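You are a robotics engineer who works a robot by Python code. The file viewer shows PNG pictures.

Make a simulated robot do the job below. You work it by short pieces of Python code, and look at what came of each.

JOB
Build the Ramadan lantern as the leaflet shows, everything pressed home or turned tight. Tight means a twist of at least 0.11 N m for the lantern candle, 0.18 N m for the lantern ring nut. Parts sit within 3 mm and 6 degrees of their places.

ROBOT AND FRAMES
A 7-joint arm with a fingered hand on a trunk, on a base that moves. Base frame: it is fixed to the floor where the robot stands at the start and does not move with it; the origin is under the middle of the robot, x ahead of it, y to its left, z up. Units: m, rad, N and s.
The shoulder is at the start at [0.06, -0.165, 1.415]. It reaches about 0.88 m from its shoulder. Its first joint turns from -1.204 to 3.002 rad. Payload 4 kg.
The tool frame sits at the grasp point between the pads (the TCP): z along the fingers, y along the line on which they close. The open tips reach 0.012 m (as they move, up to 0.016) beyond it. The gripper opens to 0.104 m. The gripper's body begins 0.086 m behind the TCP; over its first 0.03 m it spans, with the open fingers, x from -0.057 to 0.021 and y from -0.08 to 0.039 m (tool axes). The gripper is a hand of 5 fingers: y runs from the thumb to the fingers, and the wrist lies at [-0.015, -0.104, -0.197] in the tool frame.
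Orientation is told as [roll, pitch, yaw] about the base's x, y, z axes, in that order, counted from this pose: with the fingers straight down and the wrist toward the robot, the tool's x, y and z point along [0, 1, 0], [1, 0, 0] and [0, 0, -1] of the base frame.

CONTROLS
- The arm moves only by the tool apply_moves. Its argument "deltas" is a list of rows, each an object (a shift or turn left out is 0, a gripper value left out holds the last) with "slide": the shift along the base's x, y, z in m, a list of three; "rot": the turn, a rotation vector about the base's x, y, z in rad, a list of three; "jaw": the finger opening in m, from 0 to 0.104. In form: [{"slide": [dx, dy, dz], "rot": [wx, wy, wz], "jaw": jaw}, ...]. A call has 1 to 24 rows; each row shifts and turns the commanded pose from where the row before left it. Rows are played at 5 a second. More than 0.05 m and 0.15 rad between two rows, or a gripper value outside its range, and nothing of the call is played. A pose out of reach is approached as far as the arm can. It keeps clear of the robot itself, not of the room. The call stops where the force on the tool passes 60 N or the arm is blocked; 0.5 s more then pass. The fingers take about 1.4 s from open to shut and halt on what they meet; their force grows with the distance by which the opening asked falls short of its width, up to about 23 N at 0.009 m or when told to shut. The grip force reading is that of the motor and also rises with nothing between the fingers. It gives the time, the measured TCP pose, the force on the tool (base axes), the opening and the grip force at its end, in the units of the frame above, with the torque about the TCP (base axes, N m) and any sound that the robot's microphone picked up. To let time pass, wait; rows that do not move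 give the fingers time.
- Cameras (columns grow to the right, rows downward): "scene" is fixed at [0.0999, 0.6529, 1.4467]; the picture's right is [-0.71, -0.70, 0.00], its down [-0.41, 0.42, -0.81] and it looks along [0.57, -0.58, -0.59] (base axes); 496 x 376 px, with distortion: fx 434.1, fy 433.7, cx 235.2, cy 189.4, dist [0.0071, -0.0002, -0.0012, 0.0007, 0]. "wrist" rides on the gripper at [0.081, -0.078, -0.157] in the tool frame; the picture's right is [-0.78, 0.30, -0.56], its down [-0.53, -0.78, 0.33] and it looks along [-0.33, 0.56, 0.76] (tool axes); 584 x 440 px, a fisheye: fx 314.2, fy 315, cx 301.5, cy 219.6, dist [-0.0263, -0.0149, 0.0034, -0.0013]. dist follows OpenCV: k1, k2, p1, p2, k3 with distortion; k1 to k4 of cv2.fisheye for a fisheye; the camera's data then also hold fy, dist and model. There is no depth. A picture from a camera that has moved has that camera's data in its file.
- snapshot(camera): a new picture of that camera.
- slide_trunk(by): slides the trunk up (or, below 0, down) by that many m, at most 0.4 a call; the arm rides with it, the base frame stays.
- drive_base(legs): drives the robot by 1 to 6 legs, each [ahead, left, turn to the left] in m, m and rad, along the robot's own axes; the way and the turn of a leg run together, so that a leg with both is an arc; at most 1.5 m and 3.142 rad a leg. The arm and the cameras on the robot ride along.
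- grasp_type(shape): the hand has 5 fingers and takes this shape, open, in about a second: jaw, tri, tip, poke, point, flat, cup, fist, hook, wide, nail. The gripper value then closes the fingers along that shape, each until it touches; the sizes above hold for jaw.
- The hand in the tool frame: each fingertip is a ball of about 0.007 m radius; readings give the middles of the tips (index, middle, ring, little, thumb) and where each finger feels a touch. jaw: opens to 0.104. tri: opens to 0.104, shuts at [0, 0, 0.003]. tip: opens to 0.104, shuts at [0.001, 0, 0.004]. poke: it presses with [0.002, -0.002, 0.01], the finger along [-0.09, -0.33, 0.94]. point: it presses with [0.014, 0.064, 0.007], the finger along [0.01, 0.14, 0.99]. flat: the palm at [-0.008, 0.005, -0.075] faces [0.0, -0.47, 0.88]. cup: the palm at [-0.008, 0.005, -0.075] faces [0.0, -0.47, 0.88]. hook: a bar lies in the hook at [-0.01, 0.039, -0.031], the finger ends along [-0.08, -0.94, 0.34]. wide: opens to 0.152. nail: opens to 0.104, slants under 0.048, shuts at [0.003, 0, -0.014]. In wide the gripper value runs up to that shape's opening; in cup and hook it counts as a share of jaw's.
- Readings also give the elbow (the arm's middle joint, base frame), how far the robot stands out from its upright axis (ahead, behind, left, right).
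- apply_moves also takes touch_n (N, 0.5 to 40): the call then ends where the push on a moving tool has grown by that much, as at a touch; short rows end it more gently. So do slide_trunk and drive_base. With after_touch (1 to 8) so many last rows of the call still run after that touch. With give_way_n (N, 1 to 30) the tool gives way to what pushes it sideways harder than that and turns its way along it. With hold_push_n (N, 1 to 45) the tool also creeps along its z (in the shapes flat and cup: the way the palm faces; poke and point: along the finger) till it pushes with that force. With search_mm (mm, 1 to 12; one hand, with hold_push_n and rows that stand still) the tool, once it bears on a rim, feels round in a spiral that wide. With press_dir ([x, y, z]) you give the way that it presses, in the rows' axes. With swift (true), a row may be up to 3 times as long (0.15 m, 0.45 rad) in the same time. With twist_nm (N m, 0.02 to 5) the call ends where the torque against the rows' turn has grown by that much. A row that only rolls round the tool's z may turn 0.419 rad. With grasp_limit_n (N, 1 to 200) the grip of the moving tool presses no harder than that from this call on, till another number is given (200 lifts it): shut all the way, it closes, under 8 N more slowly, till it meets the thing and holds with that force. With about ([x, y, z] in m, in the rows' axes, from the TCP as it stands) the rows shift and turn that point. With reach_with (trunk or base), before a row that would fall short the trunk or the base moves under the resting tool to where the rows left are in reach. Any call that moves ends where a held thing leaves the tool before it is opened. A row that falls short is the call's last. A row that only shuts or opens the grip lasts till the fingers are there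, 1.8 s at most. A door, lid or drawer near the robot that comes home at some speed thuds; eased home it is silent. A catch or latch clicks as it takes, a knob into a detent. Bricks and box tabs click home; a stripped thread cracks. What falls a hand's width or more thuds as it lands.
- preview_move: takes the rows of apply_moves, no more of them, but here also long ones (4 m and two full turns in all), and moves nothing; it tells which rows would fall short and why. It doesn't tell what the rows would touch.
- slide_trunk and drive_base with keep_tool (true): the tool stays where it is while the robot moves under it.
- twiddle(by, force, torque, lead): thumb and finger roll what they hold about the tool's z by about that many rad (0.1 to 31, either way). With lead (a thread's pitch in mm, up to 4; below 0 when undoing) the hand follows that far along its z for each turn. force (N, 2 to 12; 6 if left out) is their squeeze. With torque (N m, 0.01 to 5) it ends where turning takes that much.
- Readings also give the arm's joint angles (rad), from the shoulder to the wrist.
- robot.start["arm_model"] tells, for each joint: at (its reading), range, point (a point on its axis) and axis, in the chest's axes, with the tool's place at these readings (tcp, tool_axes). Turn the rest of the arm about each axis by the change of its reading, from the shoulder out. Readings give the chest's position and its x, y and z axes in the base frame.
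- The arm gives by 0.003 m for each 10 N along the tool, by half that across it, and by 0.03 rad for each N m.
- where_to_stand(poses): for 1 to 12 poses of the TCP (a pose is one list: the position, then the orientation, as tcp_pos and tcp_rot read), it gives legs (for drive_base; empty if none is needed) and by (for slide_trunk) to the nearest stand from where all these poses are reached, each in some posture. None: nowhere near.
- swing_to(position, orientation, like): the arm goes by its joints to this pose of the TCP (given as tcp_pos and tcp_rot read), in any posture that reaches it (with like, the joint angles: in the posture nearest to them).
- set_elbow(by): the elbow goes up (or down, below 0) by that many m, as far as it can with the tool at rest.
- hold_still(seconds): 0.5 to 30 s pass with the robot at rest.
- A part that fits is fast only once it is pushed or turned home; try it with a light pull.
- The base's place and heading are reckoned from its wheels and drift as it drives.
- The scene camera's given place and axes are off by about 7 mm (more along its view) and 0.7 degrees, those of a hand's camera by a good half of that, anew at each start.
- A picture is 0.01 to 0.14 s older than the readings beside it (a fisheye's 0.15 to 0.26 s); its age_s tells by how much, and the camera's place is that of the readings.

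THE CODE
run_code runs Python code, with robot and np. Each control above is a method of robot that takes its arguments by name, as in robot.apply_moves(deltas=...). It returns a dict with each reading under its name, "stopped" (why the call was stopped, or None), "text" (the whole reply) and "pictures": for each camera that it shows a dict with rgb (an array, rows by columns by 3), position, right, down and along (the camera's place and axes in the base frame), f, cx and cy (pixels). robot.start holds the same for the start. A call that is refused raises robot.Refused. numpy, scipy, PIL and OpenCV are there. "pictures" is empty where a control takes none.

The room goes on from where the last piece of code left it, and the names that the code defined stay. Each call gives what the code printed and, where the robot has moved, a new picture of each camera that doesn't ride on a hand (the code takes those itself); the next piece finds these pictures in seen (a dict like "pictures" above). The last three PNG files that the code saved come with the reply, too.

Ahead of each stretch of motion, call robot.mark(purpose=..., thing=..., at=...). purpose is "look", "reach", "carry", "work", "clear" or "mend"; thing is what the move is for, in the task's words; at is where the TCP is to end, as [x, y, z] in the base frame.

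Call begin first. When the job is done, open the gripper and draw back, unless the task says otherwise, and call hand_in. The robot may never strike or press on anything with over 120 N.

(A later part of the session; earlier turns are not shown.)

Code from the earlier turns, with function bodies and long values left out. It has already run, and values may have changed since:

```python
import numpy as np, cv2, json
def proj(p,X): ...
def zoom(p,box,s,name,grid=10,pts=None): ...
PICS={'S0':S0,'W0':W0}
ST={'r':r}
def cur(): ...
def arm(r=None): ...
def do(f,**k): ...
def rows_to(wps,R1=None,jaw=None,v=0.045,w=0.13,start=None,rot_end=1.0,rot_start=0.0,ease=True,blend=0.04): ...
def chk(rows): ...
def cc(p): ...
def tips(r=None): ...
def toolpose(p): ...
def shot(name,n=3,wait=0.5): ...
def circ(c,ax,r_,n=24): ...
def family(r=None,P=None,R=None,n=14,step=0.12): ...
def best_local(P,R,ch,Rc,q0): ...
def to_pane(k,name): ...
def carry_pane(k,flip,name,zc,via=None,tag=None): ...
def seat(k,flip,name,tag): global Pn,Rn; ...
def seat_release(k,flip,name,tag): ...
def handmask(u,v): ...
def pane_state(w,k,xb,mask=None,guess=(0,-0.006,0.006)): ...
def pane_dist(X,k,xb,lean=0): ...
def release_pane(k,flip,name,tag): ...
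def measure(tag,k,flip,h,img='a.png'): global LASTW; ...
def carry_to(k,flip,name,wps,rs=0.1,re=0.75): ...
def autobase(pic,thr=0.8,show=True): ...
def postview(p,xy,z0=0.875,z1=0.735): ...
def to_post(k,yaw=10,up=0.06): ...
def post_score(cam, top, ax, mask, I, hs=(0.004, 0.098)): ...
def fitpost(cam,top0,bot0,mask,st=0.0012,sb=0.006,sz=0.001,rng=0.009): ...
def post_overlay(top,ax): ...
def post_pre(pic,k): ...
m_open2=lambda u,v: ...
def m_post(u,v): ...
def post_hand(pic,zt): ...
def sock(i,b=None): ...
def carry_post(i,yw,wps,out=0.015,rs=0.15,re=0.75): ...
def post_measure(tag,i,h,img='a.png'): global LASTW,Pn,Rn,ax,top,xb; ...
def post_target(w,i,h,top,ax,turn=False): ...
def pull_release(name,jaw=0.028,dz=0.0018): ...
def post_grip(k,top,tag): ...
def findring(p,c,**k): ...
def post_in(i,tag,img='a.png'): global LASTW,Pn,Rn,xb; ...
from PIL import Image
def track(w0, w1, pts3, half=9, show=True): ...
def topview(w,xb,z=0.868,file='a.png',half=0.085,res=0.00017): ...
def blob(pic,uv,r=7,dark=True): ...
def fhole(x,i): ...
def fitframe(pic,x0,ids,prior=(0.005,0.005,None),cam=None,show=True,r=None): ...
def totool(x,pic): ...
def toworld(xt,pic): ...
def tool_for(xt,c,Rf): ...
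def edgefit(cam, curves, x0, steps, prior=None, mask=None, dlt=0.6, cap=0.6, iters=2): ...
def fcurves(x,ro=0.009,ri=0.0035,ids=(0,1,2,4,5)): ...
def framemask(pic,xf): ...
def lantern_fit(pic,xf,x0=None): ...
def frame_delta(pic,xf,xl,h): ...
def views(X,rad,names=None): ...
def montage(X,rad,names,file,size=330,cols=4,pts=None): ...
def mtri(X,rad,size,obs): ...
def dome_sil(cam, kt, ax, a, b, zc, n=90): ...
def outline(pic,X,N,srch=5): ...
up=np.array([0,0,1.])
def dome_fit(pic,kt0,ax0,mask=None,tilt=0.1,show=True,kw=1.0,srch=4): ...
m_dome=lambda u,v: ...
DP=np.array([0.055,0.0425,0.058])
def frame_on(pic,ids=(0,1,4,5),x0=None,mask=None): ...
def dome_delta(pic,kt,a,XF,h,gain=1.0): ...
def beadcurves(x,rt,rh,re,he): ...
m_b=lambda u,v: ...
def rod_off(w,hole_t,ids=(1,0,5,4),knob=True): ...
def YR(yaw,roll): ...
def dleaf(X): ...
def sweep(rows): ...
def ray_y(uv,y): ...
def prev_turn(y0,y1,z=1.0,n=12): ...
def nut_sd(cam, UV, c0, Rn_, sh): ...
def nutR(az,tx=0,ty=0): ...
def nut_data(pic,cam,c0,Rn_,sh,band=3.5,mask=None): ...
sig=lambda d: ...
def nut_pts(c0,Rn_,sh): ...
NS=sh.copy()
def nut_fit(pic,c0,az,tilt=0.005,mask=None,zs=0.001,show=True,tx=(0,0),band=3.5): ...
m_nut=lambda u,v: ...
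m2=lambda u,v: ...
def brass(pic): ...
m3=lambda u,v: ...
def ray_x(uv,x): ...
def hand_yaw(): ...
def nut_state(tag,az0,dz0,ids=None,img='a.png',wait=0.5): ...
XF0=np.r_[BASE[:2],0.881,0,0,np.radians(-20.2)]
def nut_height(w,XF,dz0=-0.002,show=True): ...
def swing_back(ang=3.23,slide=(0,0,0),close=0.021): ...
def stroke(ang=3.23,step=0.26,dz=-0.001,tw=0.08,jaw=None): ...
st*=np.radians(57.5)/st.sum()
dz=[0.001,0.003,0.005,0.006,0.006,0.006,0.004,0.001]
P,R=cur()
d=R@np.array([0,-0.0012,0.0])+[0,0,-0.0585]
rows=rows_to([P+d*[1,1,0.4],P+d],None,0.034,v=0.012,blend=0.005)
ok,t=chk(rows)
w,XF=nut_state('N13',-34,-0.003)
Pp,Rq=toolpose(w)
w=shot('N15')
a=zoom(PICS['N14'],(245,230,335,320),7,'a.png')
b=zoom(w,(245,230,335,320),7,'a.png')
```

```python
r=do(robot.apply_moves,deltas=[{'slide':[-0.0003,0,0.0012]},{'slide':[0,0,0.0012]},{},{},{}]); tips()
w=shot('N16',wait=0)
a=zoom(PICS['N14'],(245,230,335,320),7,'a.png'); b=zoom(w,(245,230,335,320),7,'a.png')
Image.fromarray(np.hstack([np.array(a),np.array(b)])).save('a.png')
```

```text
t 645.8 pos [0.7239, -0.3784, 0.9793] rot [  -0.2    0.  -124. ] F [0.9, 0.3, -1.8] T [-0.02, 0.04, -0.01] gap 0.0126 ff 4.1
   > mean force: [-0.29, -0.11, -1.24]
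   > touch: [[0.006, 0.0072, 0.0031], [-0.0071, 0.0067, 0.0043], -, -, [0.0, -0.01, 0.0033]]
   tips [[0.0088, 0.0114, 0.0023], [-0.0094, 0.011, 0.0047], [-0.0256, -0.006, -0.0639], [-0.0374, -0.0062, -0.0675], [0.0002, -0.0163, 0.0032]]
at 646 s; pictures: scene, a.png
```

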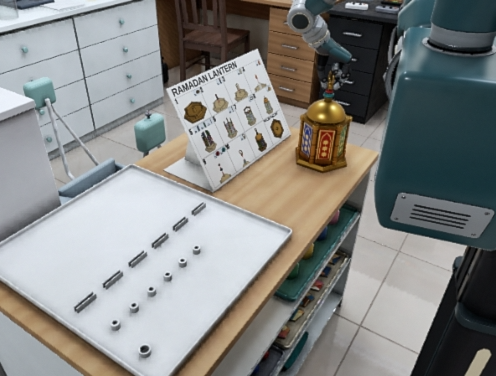

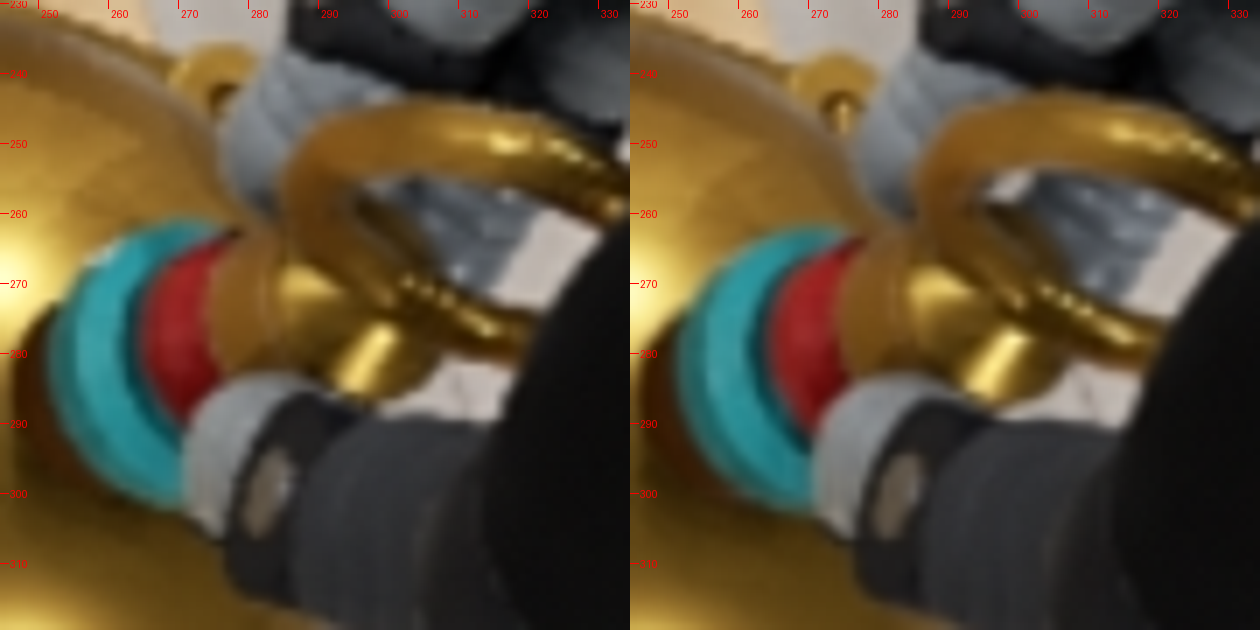

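```python
for k in ('N13','N14','N15','N16'):
    w=PICS[k]; Pp,Rq=toolpose(w)
    ids=[i for i in range(6) if (Rq.T@(fhole(XF0,i)-Pp))@[0.8,-0.35,0]>-0.035]
    X_=frame_on(w,ids=ids,x0=XF0.copy()); print(k,'frame centre in tool',Rq.T@(X_[:3]-Pp)); nut_height(w,X_)
a=zoom(PICS['N14'],(140,205,330,395),3.6,'a.png'); b=zoom(PICS['N16'],(140,205,330,395),3.6,'a.png')
Image.fromarray(np.hstack([np.array(a),np.array(b)])).save('a.png')
s_=robot.snapshot(camera='scene')['pictures']['scene']; zoom(s_,(285,70,365,180),9,'b.png')
```

```text
frame [ 0.7229 -0.3777  0.8808] [ -0.01   0.01 -19.97] 0.634
N13 frame centre in tool [-0.0002  0.0005  0.0954]
nut bottom 0.0827, red rim 0.0730 over the frame; nut - rim 0.0097
frame [ 0.7235 -0.378   0.8802] [ -0.03  -0.   -19.97] 0.638
N14 frame centre in tool [-0.0002  0.0007  0.0935]
nut bottom 0.0815, red rim 0.0716 over the frame; nut - rim 0.0099
frame [ 0.7225 -0.3785  0.8816] [ -0.02   0.01 -20.04] 0.607
N15 frame centre in tool [-0.0003  0.0002  0.0963]
nut bottom 0.0861, red rim 0.0757 over the frame; nut - rim 0.0104
frame [ 0.7223 -0.3777  0.8809] [ -0.04  -0.03 -20.01] 0.622
N16 frame centre in tool [-0.0003  0.0008  0.0981]
nut bottom 0.0856, red rim 0.0750 over the frame; nut - rim 0.0106
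at 646 s; pictures: a.png, b.png
```

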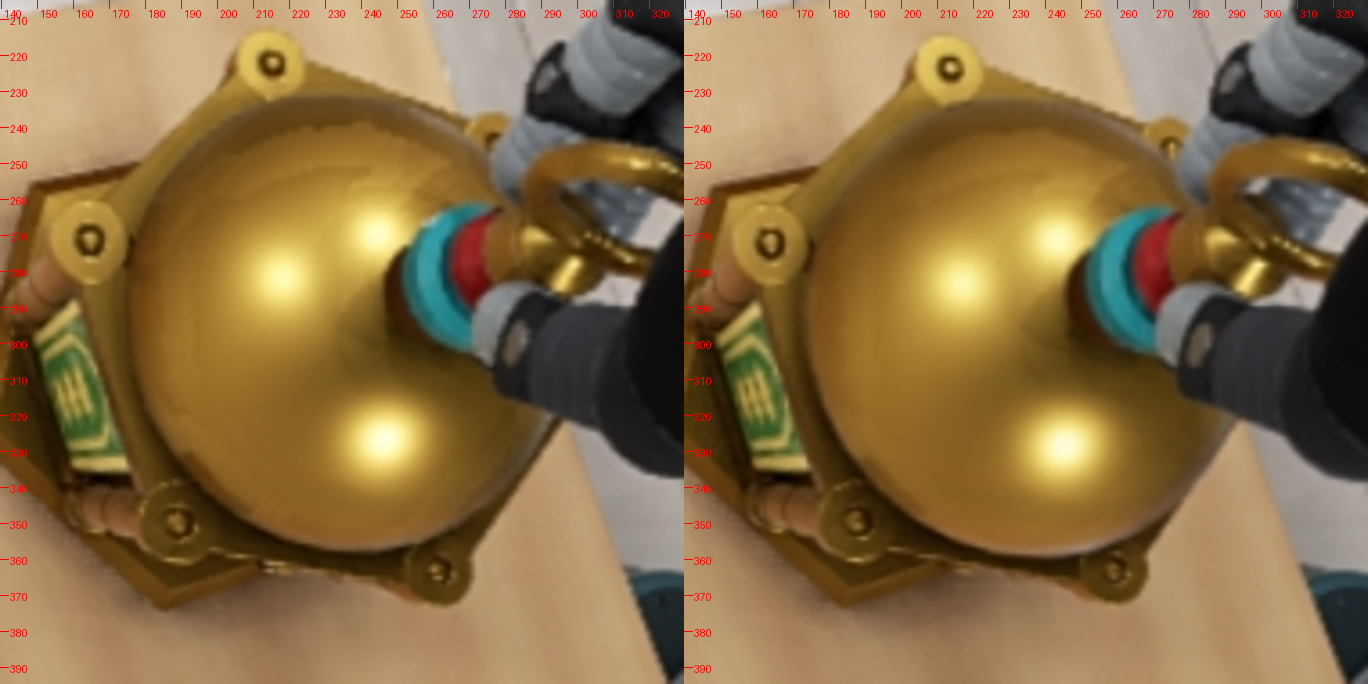

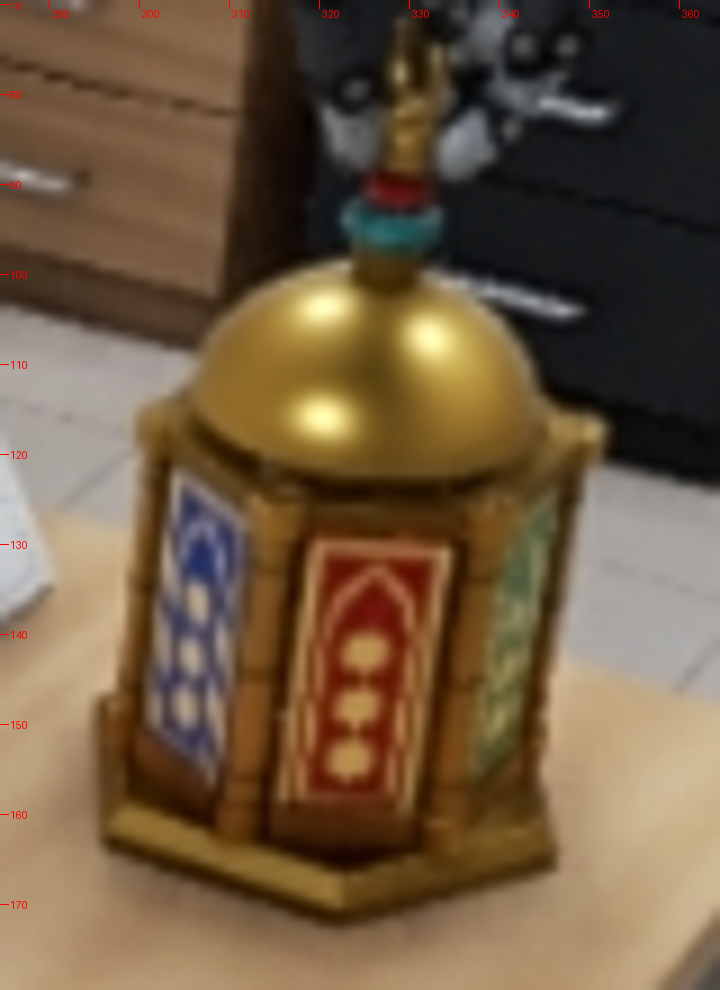

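```python
robot.mark(purpose='mend',thing='dome',at=(cur()[0]+[0,0,-0.005]).tolist())
r=do(robot.apply_moves,deltas=[{'slide':[0,0,0.002]},{'slide':[0,0,0.003]},{'slide':[0,0,0.003]},{'slide':[0,0,0.0015]}],grasp_limit_n=9); tips()
w=shot('N17'); print(ST['r']['mean force'],ST['r']['finger_force']); Pp,Rq=toolpose(w); c=cc(w)
ids=[i for i in range(6) if (Rq.T@(fhole(XF0,i)-Pp))@[0.8,-0.35,0]>-0.035]
XF=frame_on(w,ids=ids,x0=XF0.copy()); print('frame centre in tool',Rq.T@(XF[:3]-Pp))
m_d2=lambda u,v:(u>266)|((u>250)&(v>258)&(v<305))
def dome_eq(w,z0):
    c=cc(w); x0=np.r_[XF[:2],z0]
    x,s_=edgefit(c,lambda x:dome_sil(c,x+up*DP[2],up,*DP),x0,[7e-4]*3,prior=np.array([0.01,0.01,0.001]),mask=lambda u,v:m_d2(u,v)&(v<335),dlt=0.8,iters=3); return x,s_
zl=(Rq.T@(XF[:3]-Pp))[2]-0.0938
eq,s_=dome_eq(w,XF[2]+zl); print('lift',zl,'equator - frame',eq-XF[:3],s_)
zoom(w,(140,205,330,395),5.5,'a.png',pts=proj(c,dome_sil(c,eq+up*DP[2],up,*DP)[0]))
s_=robot.snapshot(camera='scene')['pictures']['scene']; zoom(s_,(285,70,365,180),7,'b.png')
```

```text
t 647.7 pos [0.7238, -0.3785, 0.9898] rot [  -0.2   -0.1 -124.2] F [0.1, -0.1, -1.1] T [-0.01, 0.0, 0.02] gap 0.0116 ff 9.0
   > touch: [[0.0062, 0.0081, 0.0037], [-0.0068, 0.0071, 0.0032], -, -, [0.0012, -0.009, 0.0025]]
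   tips [[0.0091, 0.0119, 0.0035], [-0.0094, 0.011, 0.0047], [-0.0246, -0.0044, -0.0648], [-0.0377, -0.0058, -0.0705], [-0.0001, -0.0149, 0.0023]]
[0.09, 0.03, -1.93] 8.7
frame [ 0.7218 -0.3787  0.8808] [  0.01   0.01 -19.87] 0.600
frame centre in tool [-0.0002  0.0011  0.108 ]
lift 0.014160926929644047 equator - frame [0.0022 0.0054 0.0141] 0.4918844153305252
at 648 s; pictures: scene, a.png, b.png
```

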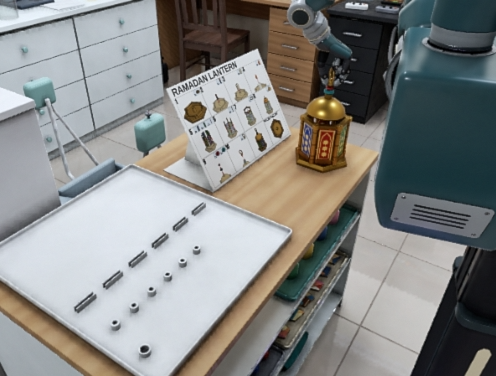

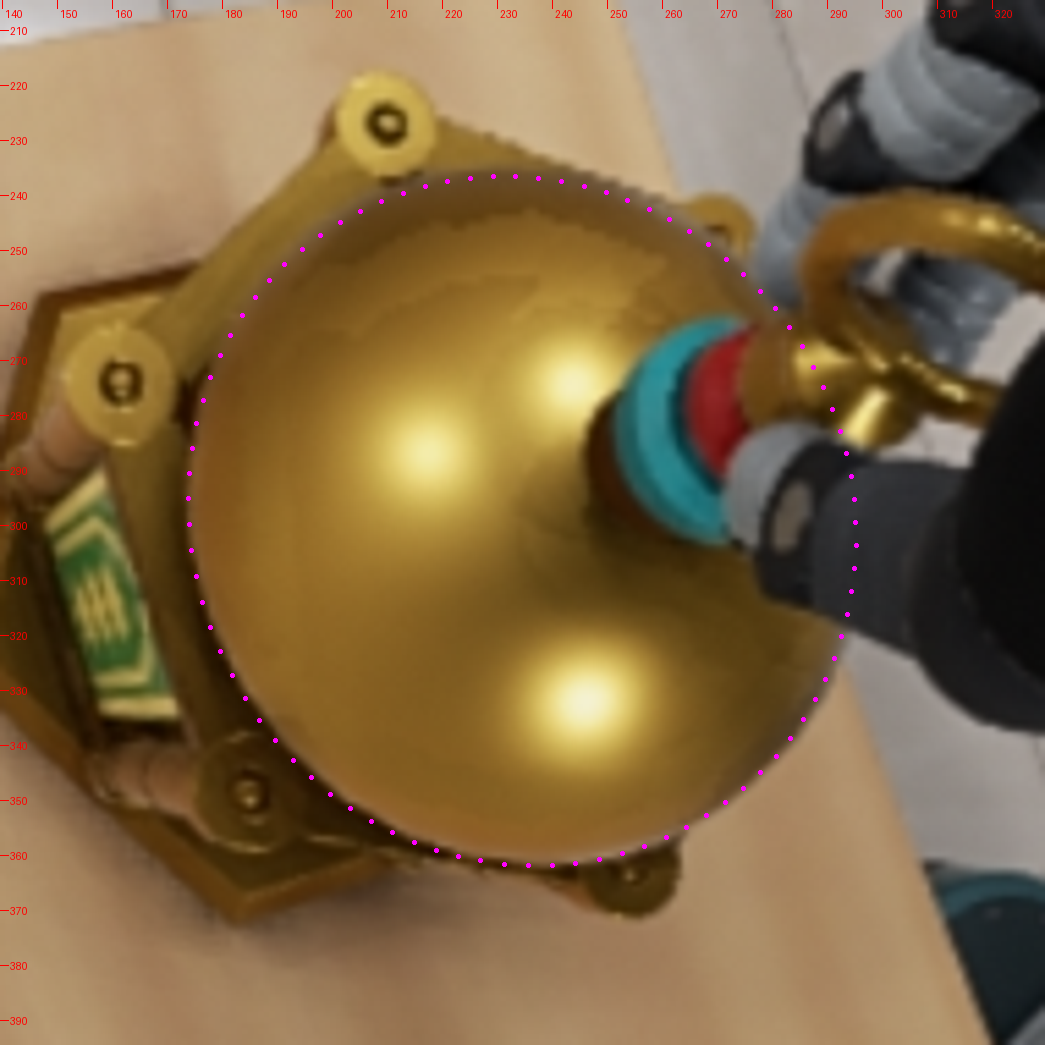

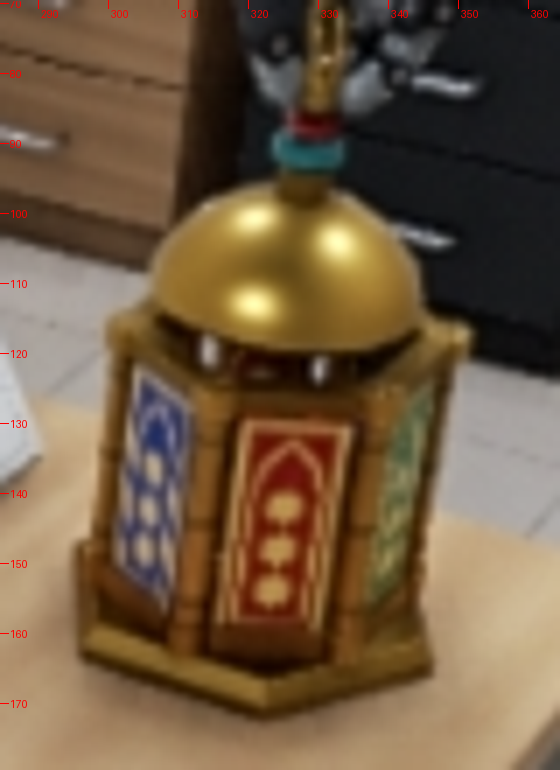

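```python
def dome_hang(w):
    global XF
    Pp,Rq=toolpose(w); ids=[i for i in range(6) if (Rq.T@(fhole(XF0,i)-Pp))@[0.8,-0.35,0]>-0.035]
    XF=frame_on(w,ids=ids,x0=XF0.copy()); nutc=Pp+Rq@np.array([-0.0002,0.0003,0.004]); zl=nutc[2]-XF[2]-0.0898
    eq,s_=dome_eq(w,XF[2]+zl); a=nutc-eq; a/=np.linalg.norm(a)
    print('nut - frame',nutc-XF[:3],'equator - frame',eq-XF[:3],'axis',a); return nutc,eq,a
nutc,eq,a=dome_hang(PICS['N17'])
rv=np.cross(a,up); d=np.r_[XF[:2]-nutc[:2],-0.002]; print(d,np.degrees(rv))
r=do(robot.apply_moves,deltas=[{'slide':(d/3).tolist(),'rot':(rv/3).tolist()}]*3,about=(cur()[1]@np.array([0,0,0.004])).tolist())
w=shot('N18'); nutc,eq,a=dome_hang(w); c=cc(w)
zoom(w,(130,205,330,395),5.5,'a.png',pts=proj(c,dome_sil(c,eq+up*DP[2],up,*DP)[0]))
```

```text
frame [ 0.7218 -0.3787  0.8808] [  0.01   0.01 -19.87] 0.600
nut - frame [0.0011 0.0003 0.104 ] equator - frame [0.0022 0.0054 0.0141] axis [-0.0118 -0.0561  0.9984]
[-0.0011 -0.0003 -0.002 ] [-3.2152  0.6756  0.    ]
t 649.3 pos [0.7221, -0.377, 0.9871] rot [   1.3   -3.3 -124.2] F [-0.6, -0.2, -1.1] T [-0.01, -0.03, 0.02] gap 0.0116 ff 8.8
   > touch: [[0.0059, 0.0077, 0.0028], [-0.0068, 0.0071, 0.0036], -, -, [0.001, -0.0089, 0.0032]]
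frame [ 0.7229 -0.3786  0.882 ] [ -0.03  -0.   -20.04] 0.578
nut - frame [-0.0017  0.      0.1007] equator - frame [-0.0022 -0.0001  0.0118] axis [0.0062 0.0015 1.    ]
at 650 s; pictures: scene, a.png
```

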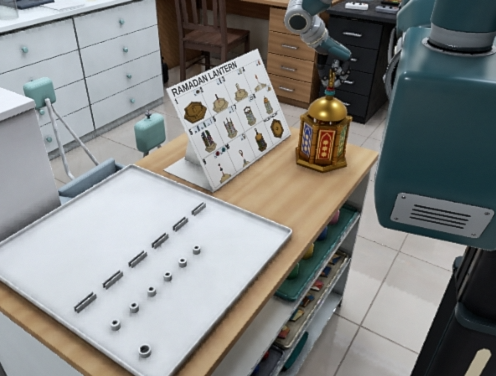

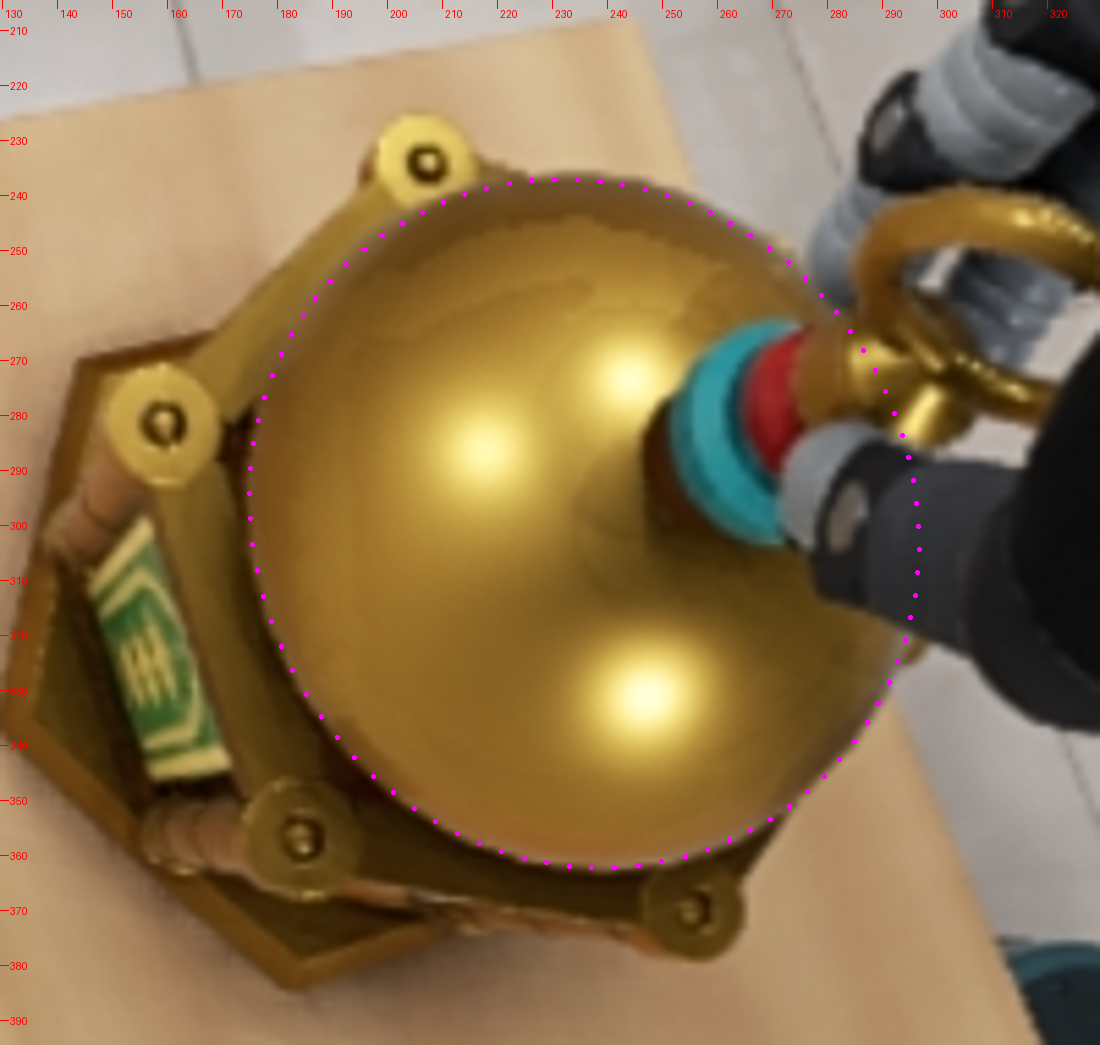

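```python
r=do(robot.apply_moves,deltas=[{'slide':[0.0014,0,-0.001]},{'slide':[0,0,-0.003]},{'slide':[0,0,-0.003]}],touch_n=3)
w=shot('N19'); print(ST['r']['mean force']); nutc,eq,a=dome_hang(w); c=cc(w)
```

```text
t 650.9 pos [0.7246, -0.3771, 0.9804] rot [   1.1   -3.3 -124.2] F [-0.5, 0.0, -1.1] T [0.0, -0.03, 0.0] gap 0.0116 ff 8.8
   > touch: [[0.006, 0.0081, 0.0026], [-0.0055, 0.0073, 0.0037], -, -, [0.0009, -0.0093, 0.0026]]
[-0.12, 0.01, -1.45]
frame [ 0.7229 -0.3782  0.8812] [ -0.05   0.01 -19.92] 0.648
nut - frame [0.0001 0.0001 0.095 ] equator - frame [ 0.     -0.0001  0.0071] axis [0.0007 0.0015 1.    ]
at 651 s; pictures: scene
```

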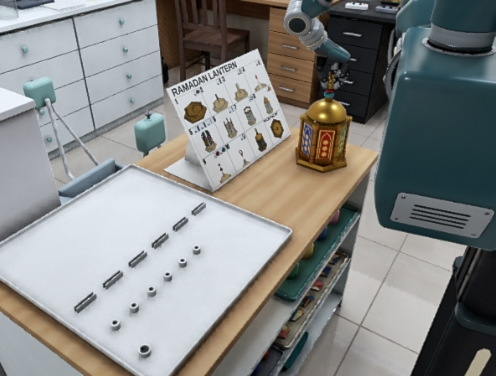

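```python
robot.mark(purpose='work',thing='dome',at=(cur()[0]+[0,0,-0.006]).tolist())
r=do(robot.apply_moves,deltas=[{'slide':[0,0,-0.0015]}]*9,touch_n=7)
w=shot('N20'); print(ST['r']['mean force']); tips(); nutc,eq,a=dome_hang(w); nut_height(w,XF)
zoom(w,(130,205,345,395),5.5,'a.png')
```

```text
t 653.9 pos [0.7243, -0.3767, 0.972] rot [   1.1   -3.4 -124.2] F [-1.3, -1.4, 0.9] T [-0.02, 0.02, 0.01] gap 0.0121 ff 8.9
   > touch: [[0.0057, 0.0085, 0.0028], [-0.0072, 0.0071, 0.0043], -, -, [0.0012, -0.0093, 0.003]]
   > stopped in row 9: the force on the tool changed by as much as was asked; the commanded pose now lies on the row's line, as far along as the tool got
[-0.4, -0.94, 0.46]
   tips [[0.0091, 0.0119, 0.0035], [-0.0094, 0.011, 0.0047], [-0.0246, -0.0044, -0.0648], [-0.0377, -0.0058, -0.0705], [-0.0003, -0.0142, 0.0017]]
frame [ 0.7237 -0.3783  0.881 ] [ -0.01   0.04 -20.04] 0.644
nut - frame [0.0012 0.0003 0.0872] equator - frame [-0.0003  0.0018 -0.0029] axis [ 0.017  -0.0164  0.9997]
nut bottom 0.0810, red rim 0.0695 over the frame; nut - rim 0.0115
at 654 s; pictures: scene, a.png
```

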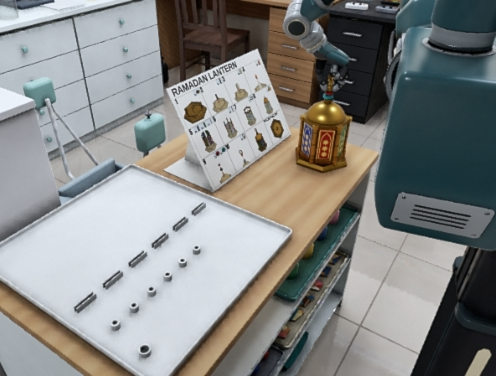

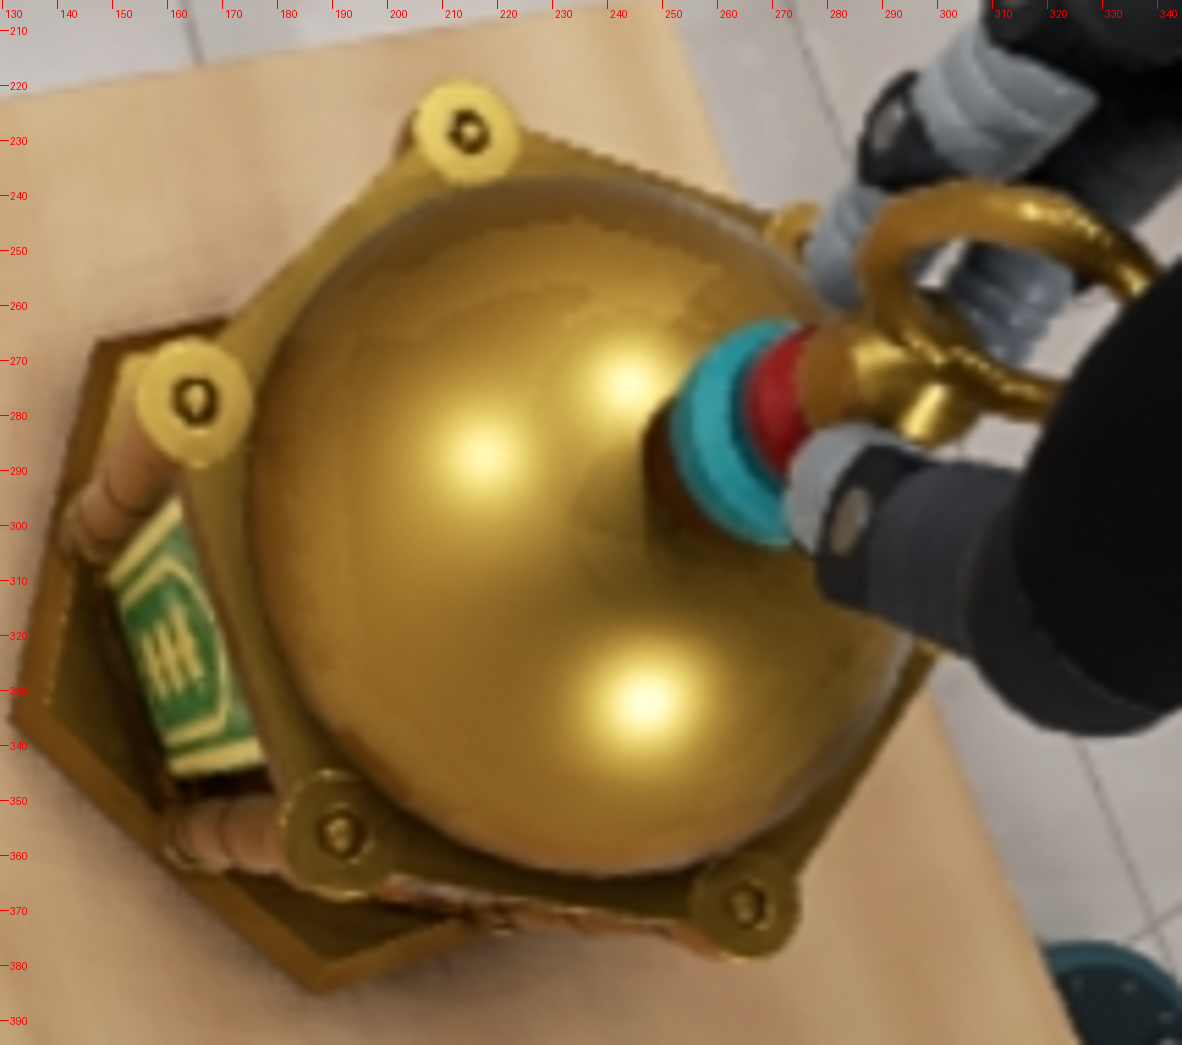

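```python
r=do(robot.apply_moves,deltas=[{'slide':[-0.0003,-0.0003,-0.0015]},{'slide':[0,0,-0.0015]},{'slide':[0,0,-0.0015]},{},{},{}],grasp_limit_n=12)
```

```text
t 655.6 pos [0.7236, -0.3773, 0.9713] rot [   1.3   -3.4 -124.2] F [0.1, 0.2, 6.9] T [0.0, -0.02, 0.0] gap 0.0133 ff 11.8
   > mean force: [-0.8, 0.3, 6.64]
   > touch: [[0.0057, 0.0072, 0.0034], [-0.0064, 0.0059, 0.0031], -, -, [0.001, -0.0104, 0.0028]]
at 656 s; pictures: scene
```

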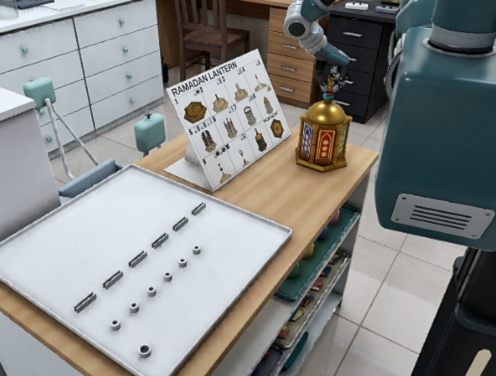

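```python
r=do(robot.apply_moves,deltas=[{'slide':[0,0,-0.0013]},{'slide':[0,0,-0.0013]},{},{},{}]); tips()
w=shot('N21',wait=0); zoom(w,(130,205,345,395),5.5,'a.png')
```

```text
t 656.8 pos [0.7246, -0.3773, 0.9692] rot [   1.3   -3.4 -124.2] F [-1.4, 1.3, 8.5] T [0.0, 0.02, -0.02] gap 0.0136 ff 12.0
   > mean force: [-1.0, 1.44, 8.84]
   > touch: [[0.0063, 0.0074, 0.0021], [-0.0067, 0.006, 0.0045], -, -, [0.0016, -0.0109, 0.0032]]
   tips [[0.0085, 0.0112, 0.0023], [-0.0084, 0.01, 0.0026], [-0.0246, -0.0044, -0.0648], [-0.0367, -0.0055, -0.0708], [-0.0002, -0.0157, 0.0021]]
at 657 s; pictures: scene, a.png
```

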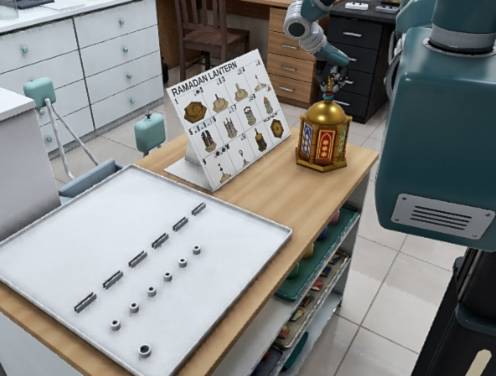

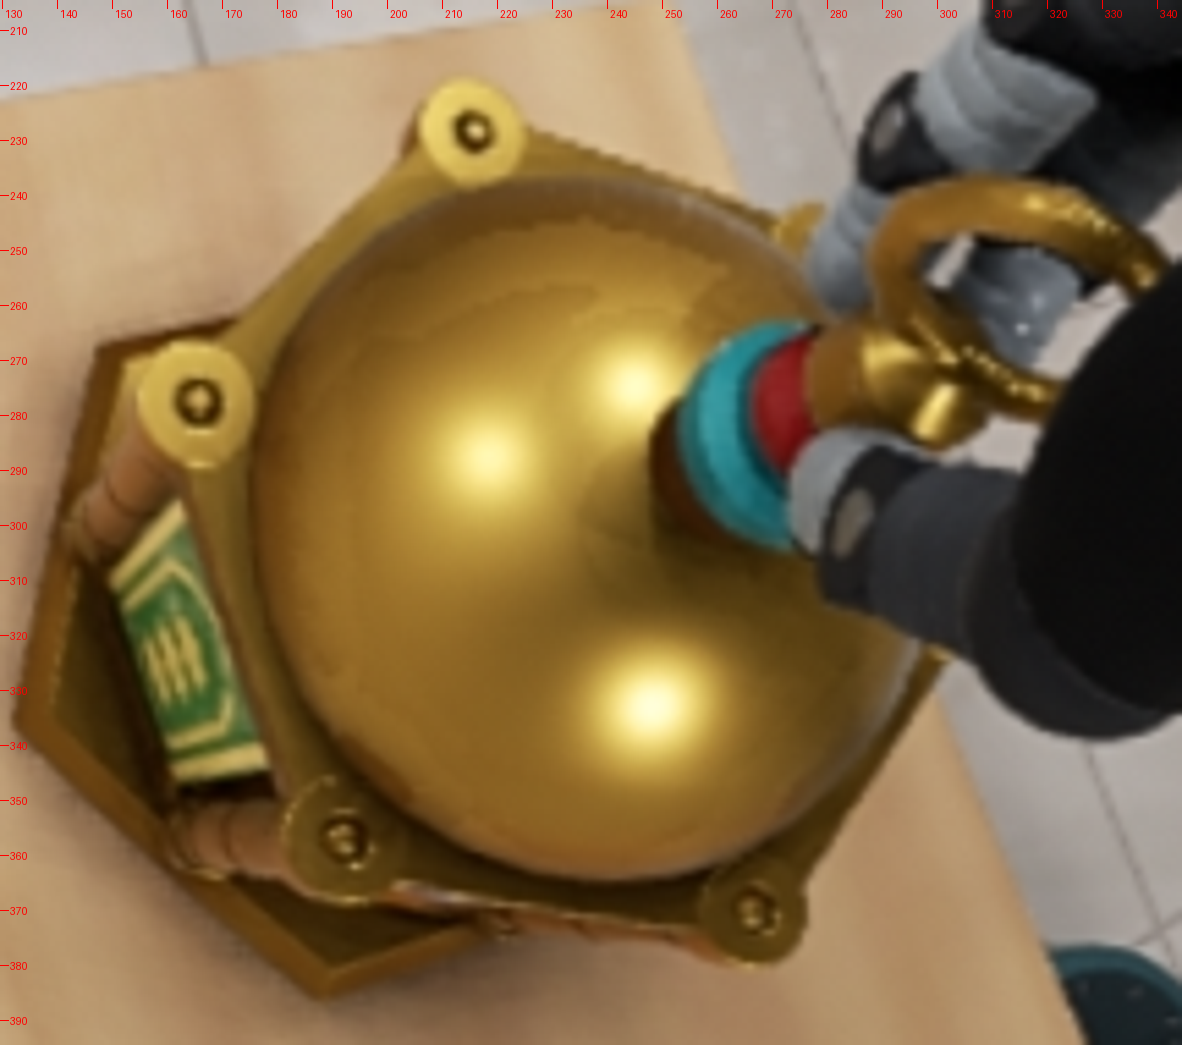

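```python
def seat(k):
    w=PICS[k]; c=cc(w); Pp,Rq=toolpose(w); o=np.array(c['position'])
    ids=[i for i in range(6) if (Rq.T@(fhole(XF0,i)-Pp))@[0.8,-0.35,0]>-0.035+(Rq.T@(XF0[:3]-Pp))@[0.8,-0.35,0]]
    X_,_=edgefit(c,lambda x:fcurves(x,0.0095,0.0035,ids),XF0.copy(),[6e-4]*3+[0.002,0.002,0.007],prior=np.array([0.01,0.01,0.003,0.003,0.003,0.03]),iters=3)
    def sil(x):
        X,N=dome_sil(c,X_[:3]+x+up*DP[2],up,*DP); return X,N
    hm=lambda u,v:(u>266)&(v<345)&(v>225)
    x,s_=edgefit(c,sil,np.zeros(3),[7e-4]*3,prior=np.array([0.004,0.004,0.004]),mask=hm,dlt=0.8,iters=3)
    ray_=X_[:3]-o; ray_/=-ray_[2]; x0=x+ray_*x[2]   # slid along the ray onto the frame's top plane
    to=-ray_[:2]/np.linalg.norm(ray_[:2]); print(k,'fit',(x*1000).round(1),'on plane: toward camera %.1f, across %.1f mm'%(x0[:2]@to*1000,np.cross(np.r_[to,0],np.r_[x0[:2],0])[2]*1000),'tan %.2f'%np.linalg.norm(ray_[:2]))
for k in ('D6','D7','T5','T7','T8','R6','R9','N5','N6','N7','N8','N9','N10','N11','N12','N13','N14','N20','N21'): seat(k)
```

```text
D6 fit [-0.8  2.   3.1] on plane: toward camera 0.5, across -0.2 mm tan 0.53
D7 fit [-1.3 -0.6 -2.4] on plane: toward camera 1.3, across 1.4 mm tan 0.53
T5 fit [-1.1 -0.1 -0.6] on plane: toward camera 0.6, across 1.0 mm tan 0.41
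T7 fit [-1.1 -0.5 -1.5] on plane: toward camera 0.8, across 1.2 mm tan 0.49
T8 fit [-1.1 -0.5 -1.2] on plane: toward camera 0.7, across 1.2 mm tan 0.49
R6 fit [-1.  -1.  -1.5] on plane: toward camera 0.1, across 1.2 mm tan 0.59
R9 fit [-1.1  2.2  1.4] on plane: toward camera 1.4, across 0.5 mm tan 0.68
N5 fit [ 1.  -0.1  0.2] on plane: toward camera -0.6, across -0.8 mm tan 0.39
N6 fit [-1.   0.  -0.1] on plane: toward camera 0.6, across 0.8 mm tan 0.39
N7 fit [-1.   0.7  3. ] on plane: toward camera -0.1, across 0.5 mm tan 0.39
N8 fit [-1.3  1.3  5.5] on plane: toward camera -0.4, across 0.4 mm tan 0.39
N9 fit [ 0.4 -0.2  1.5] on plane: toward camera -0.2, across 0.2 mm tan 0.41
N10 fit [-1.2  0.7  0.2] on plane: toward camera 1.2, across 0.2 mm tan 0.40
N11 fit [ 0.9  0.3 -0.2] on plane: toward camera 0.5, across 0.9 mm tan 0.41
N12 fit [-1.5  2.3 -1.2] on plane: toward camera -0.6, across 2.6 mm tan 0.36
N13 fit [0.6 0.4 1.7] on plane: toward camera -0.1, across 0.3 mm tan 0.45
N14 fit [1.2 0.6 3.1] on plane: toward camera -0.1, across 0.3 mm tan 0.45
N20 fit [-0.3  1.8 -2.9] on plane: toward camera 1.6, across 1.8 mm tan 0.48
N21 fit [ 0.3  1.7 -1.9] on plane: toward camera 1.7, across 1.6 mm tan 0.48
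at 657 s; pictures: none, as the robot has not moved
```

```python
r=do(robot.apply_moves,deltas=[{'slide':[0,0,0.002]},{'slide':[0,0,0.002]},{'slide':[0,0,0.0015]},{'slide':[0,0,0.001]},{'slide':[0,0,0.001]},{'slide':[0,0,0.001]},{},{},{}],grasp_limit_n=10)
w=shot('N22',wait=0); nutc,eq,a=dome_hang(w)
```

```text
t 658.8 pos [0.723, -0.3773, 0.9735] rot [   1.1   -3.3 -124.2] F [0.1, 0.4, -0.5] T [-0.02, -0.01, 0.01] gap 0.0115 ff 9.9
   > mean force: [-0.31, -0.22, -0.83]
   > touch: [[0.0065, 0.0082, 0.003], [-0.0058, 0.0058, 0.0036], -, -, [0.0024, -0.0092, 0.0032]]
frame [ 0.723  -0.3781  0.8803] [ -0.03  -0.01 -19.83] 0.666
nut - frame [ 0.0003 -0.0006  0.0889] equator - frame [-0.0004  0.0015 -0.0009] axis [ 0.0084 -0.0233  0.9997]
at 659 s; pictures: scene
```

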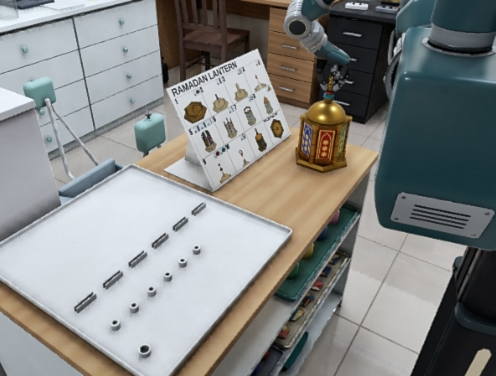

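```python
robot.mark(purpose='mend',thing='dome',at=(cur()[0]+[0,0,0.03]).tolist())
r=do(robot.apply_moves,deltas=[{'slide':[0,0,0.001]}]*4+[{'slide':[0,0,0.002]}]*2+[{'slide':[0,0,0.004]}]*6,touch_n=2.5)
w=shot('N23'); print(ST['r']['mean force']); tips(); nutc,eq,a=dome_hang(w); c=cc(w)
zoom(w,(130,205,345,395),5,'a.png',pts=proj(c,dome_sil(c,eq+up*DP[2],up,*DP)[0]))
s_=robot.snapshot(camera='scene')['pictures']['scene']; zoom(s_,(285,60,365,180),8,'b.png')
```

```text
t 661.7 pos [0.7235, -0.3782, 1.0051] rot [   1.2   -3.3 -124.2] F [0.1, 0.0, -0.9] T [0.01, 0.01, -0.01] gap 0.0114 ff 9.8
   > touch: [[0.0061, 0.0081, 0.0027], [-0.0061, 0.0062, 0.0043], -, -, [0.0009, -0.0083, 0.0031]]
[0.03, 0.05, -1.91]
   tips [[0.0072, 0.0121, 0.0036], [-0.0091, 0.0096, 0.0039], [-0.0246, -0.0044, -0.0648], [-0.0367, -0.0055, -0.0708], [0.0001, -0.0136, 0.0025]]
frame [ 0.7224 -0.3785  0.8803] [ -0.07  -0.05 -19.68] 0.594
nut - frame [0.0004 0.0002 0.1207] equator - frame [0.0013 0.0003 0.031 ] axis [-0.0101 -0.0005  0.9999]
at 662 s; pictures: scene, a.png, b.png
```

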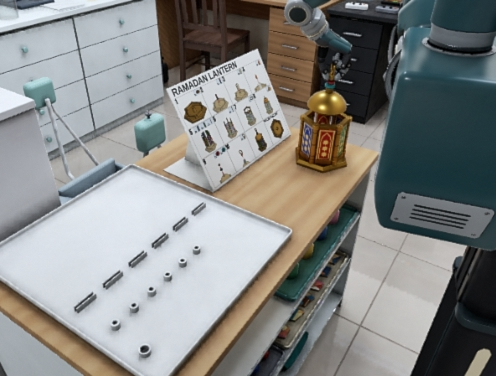

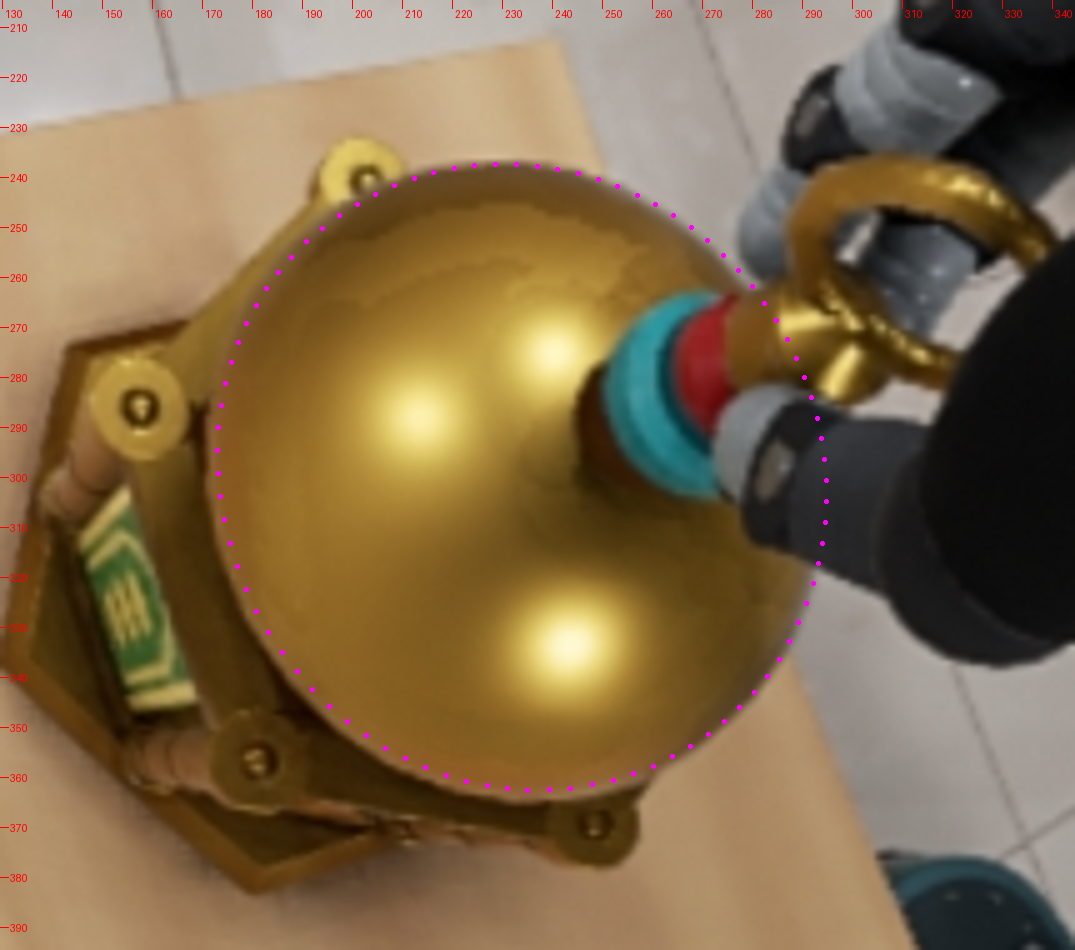

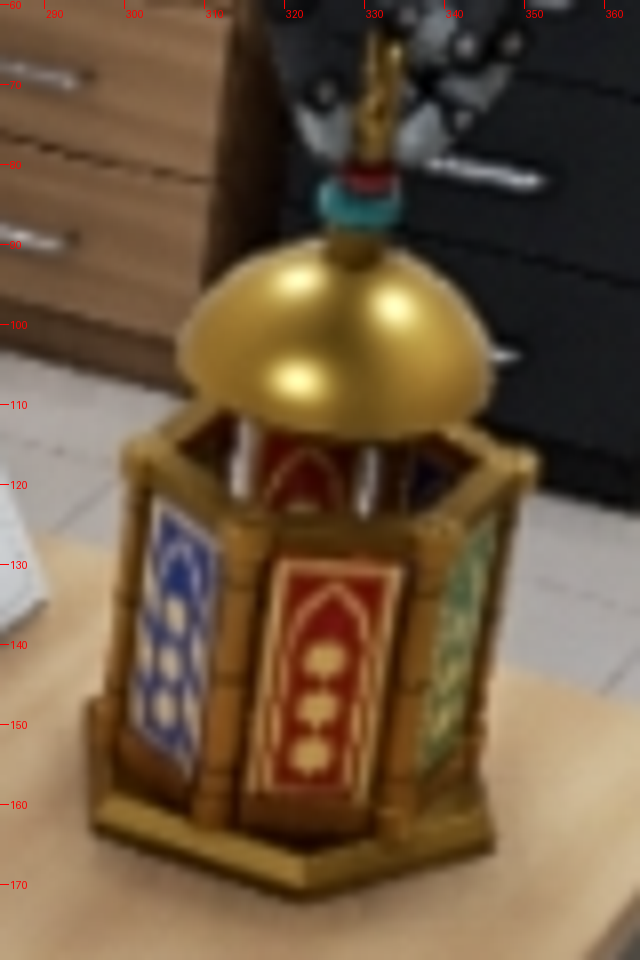

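```python
def dome_eq2(w,e0,zs=0.001):
    c=cc(w); hm=lambda u,v:((u>262)&(v<325)&(v>243))
    best=None
    for dx in (-0.002,0,0.002):
        for dy in (-0.002,0,0.002):
            x,s_=edgefit(c,lambda x:dome_sil(c,x+up*DP[2],up,DP[0]+0.0003,*DP[1:]),e0+[dx,dy,0],[6e-4]*3,prior=np.array([0.02,0.02,zs]),mask=hm,dlt=0.7,iters=1)
            if best is None or s_>best[1]: best=(x,s_)
    return best
def dome_eq(w,z0): return dome_eq2(w,np.r_[XF[:2]+[0.001,0.001],z0])
for k in ('N18','N19','N21','N23'):
    nutc,eq,a=dome_hang(PICS[k]); Pp,Rq=toolpose(PICS[k]); print('   ',k,'equator in tool',Rq.T@(eq-Pp))
w=PICS['N23']; c=cc(w)
zoom(w,(150,225,310,385),7,'a.png',pts=np.vstack([proj(c,dome_sil(c,eq+up*DP[2],up,DP[0]+0.0003,*DP[1:])[0]),proj(c,circ(eq+a*0.057-a*0.014,a,0.0107,24)),proj(c,circ(eq+a*0.0625,a,0.0145,30))]))
```

```text
frame [ 0.7229 -0.3786  0.882 ] [ -0.03  -0.   -20.04] 0.578
nut - frame [-0.0017  0.      0.1007] equator - frame [-0.0023 -0.0003  0.0119] axis [0.0075 0.004  1.    ]
    N18 equator in tool [-0.0023 -0.0042  0.0926]
frame [ 0.7229 -0.3782  0.8812] [ -0.05   0.01 -19.92] 0.648
nut - frame [0.0001 0.0001 0.095 ] equator - frame [-0.0001  0.0004  0.0072] axis [ 0.0018 -0.004   1.    ]
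    N19 equator in tool [-0.0022 -0.0049  0.0916]
frame [ 0.7224 -0.3775  0.882 ] [ -0.05  -0.02 -19.89] 0.661
nut - frame [ 0.0014 -0.0004  0.0857] equator - frame [ 0.0016  0.0007 -0.0005] axis [-0.002  -0.0123  0.9999]
    N21 equator in tool [-0.0026 -0.0058  0.09  ]
frame [ 0.7224 -0.3785  0.8803] [ -0.07  -0.05 -19.68] 0.594
nut - frame [0.0004 0.0002 0.1207] equator - frame [0.003  0.0013 0.0321] axis [-0.0296 -0.0116  0.9995]
    N23 equator in tool [-0.0003 -0.007   0.0924]
at 662 s; pictures: a.png
```

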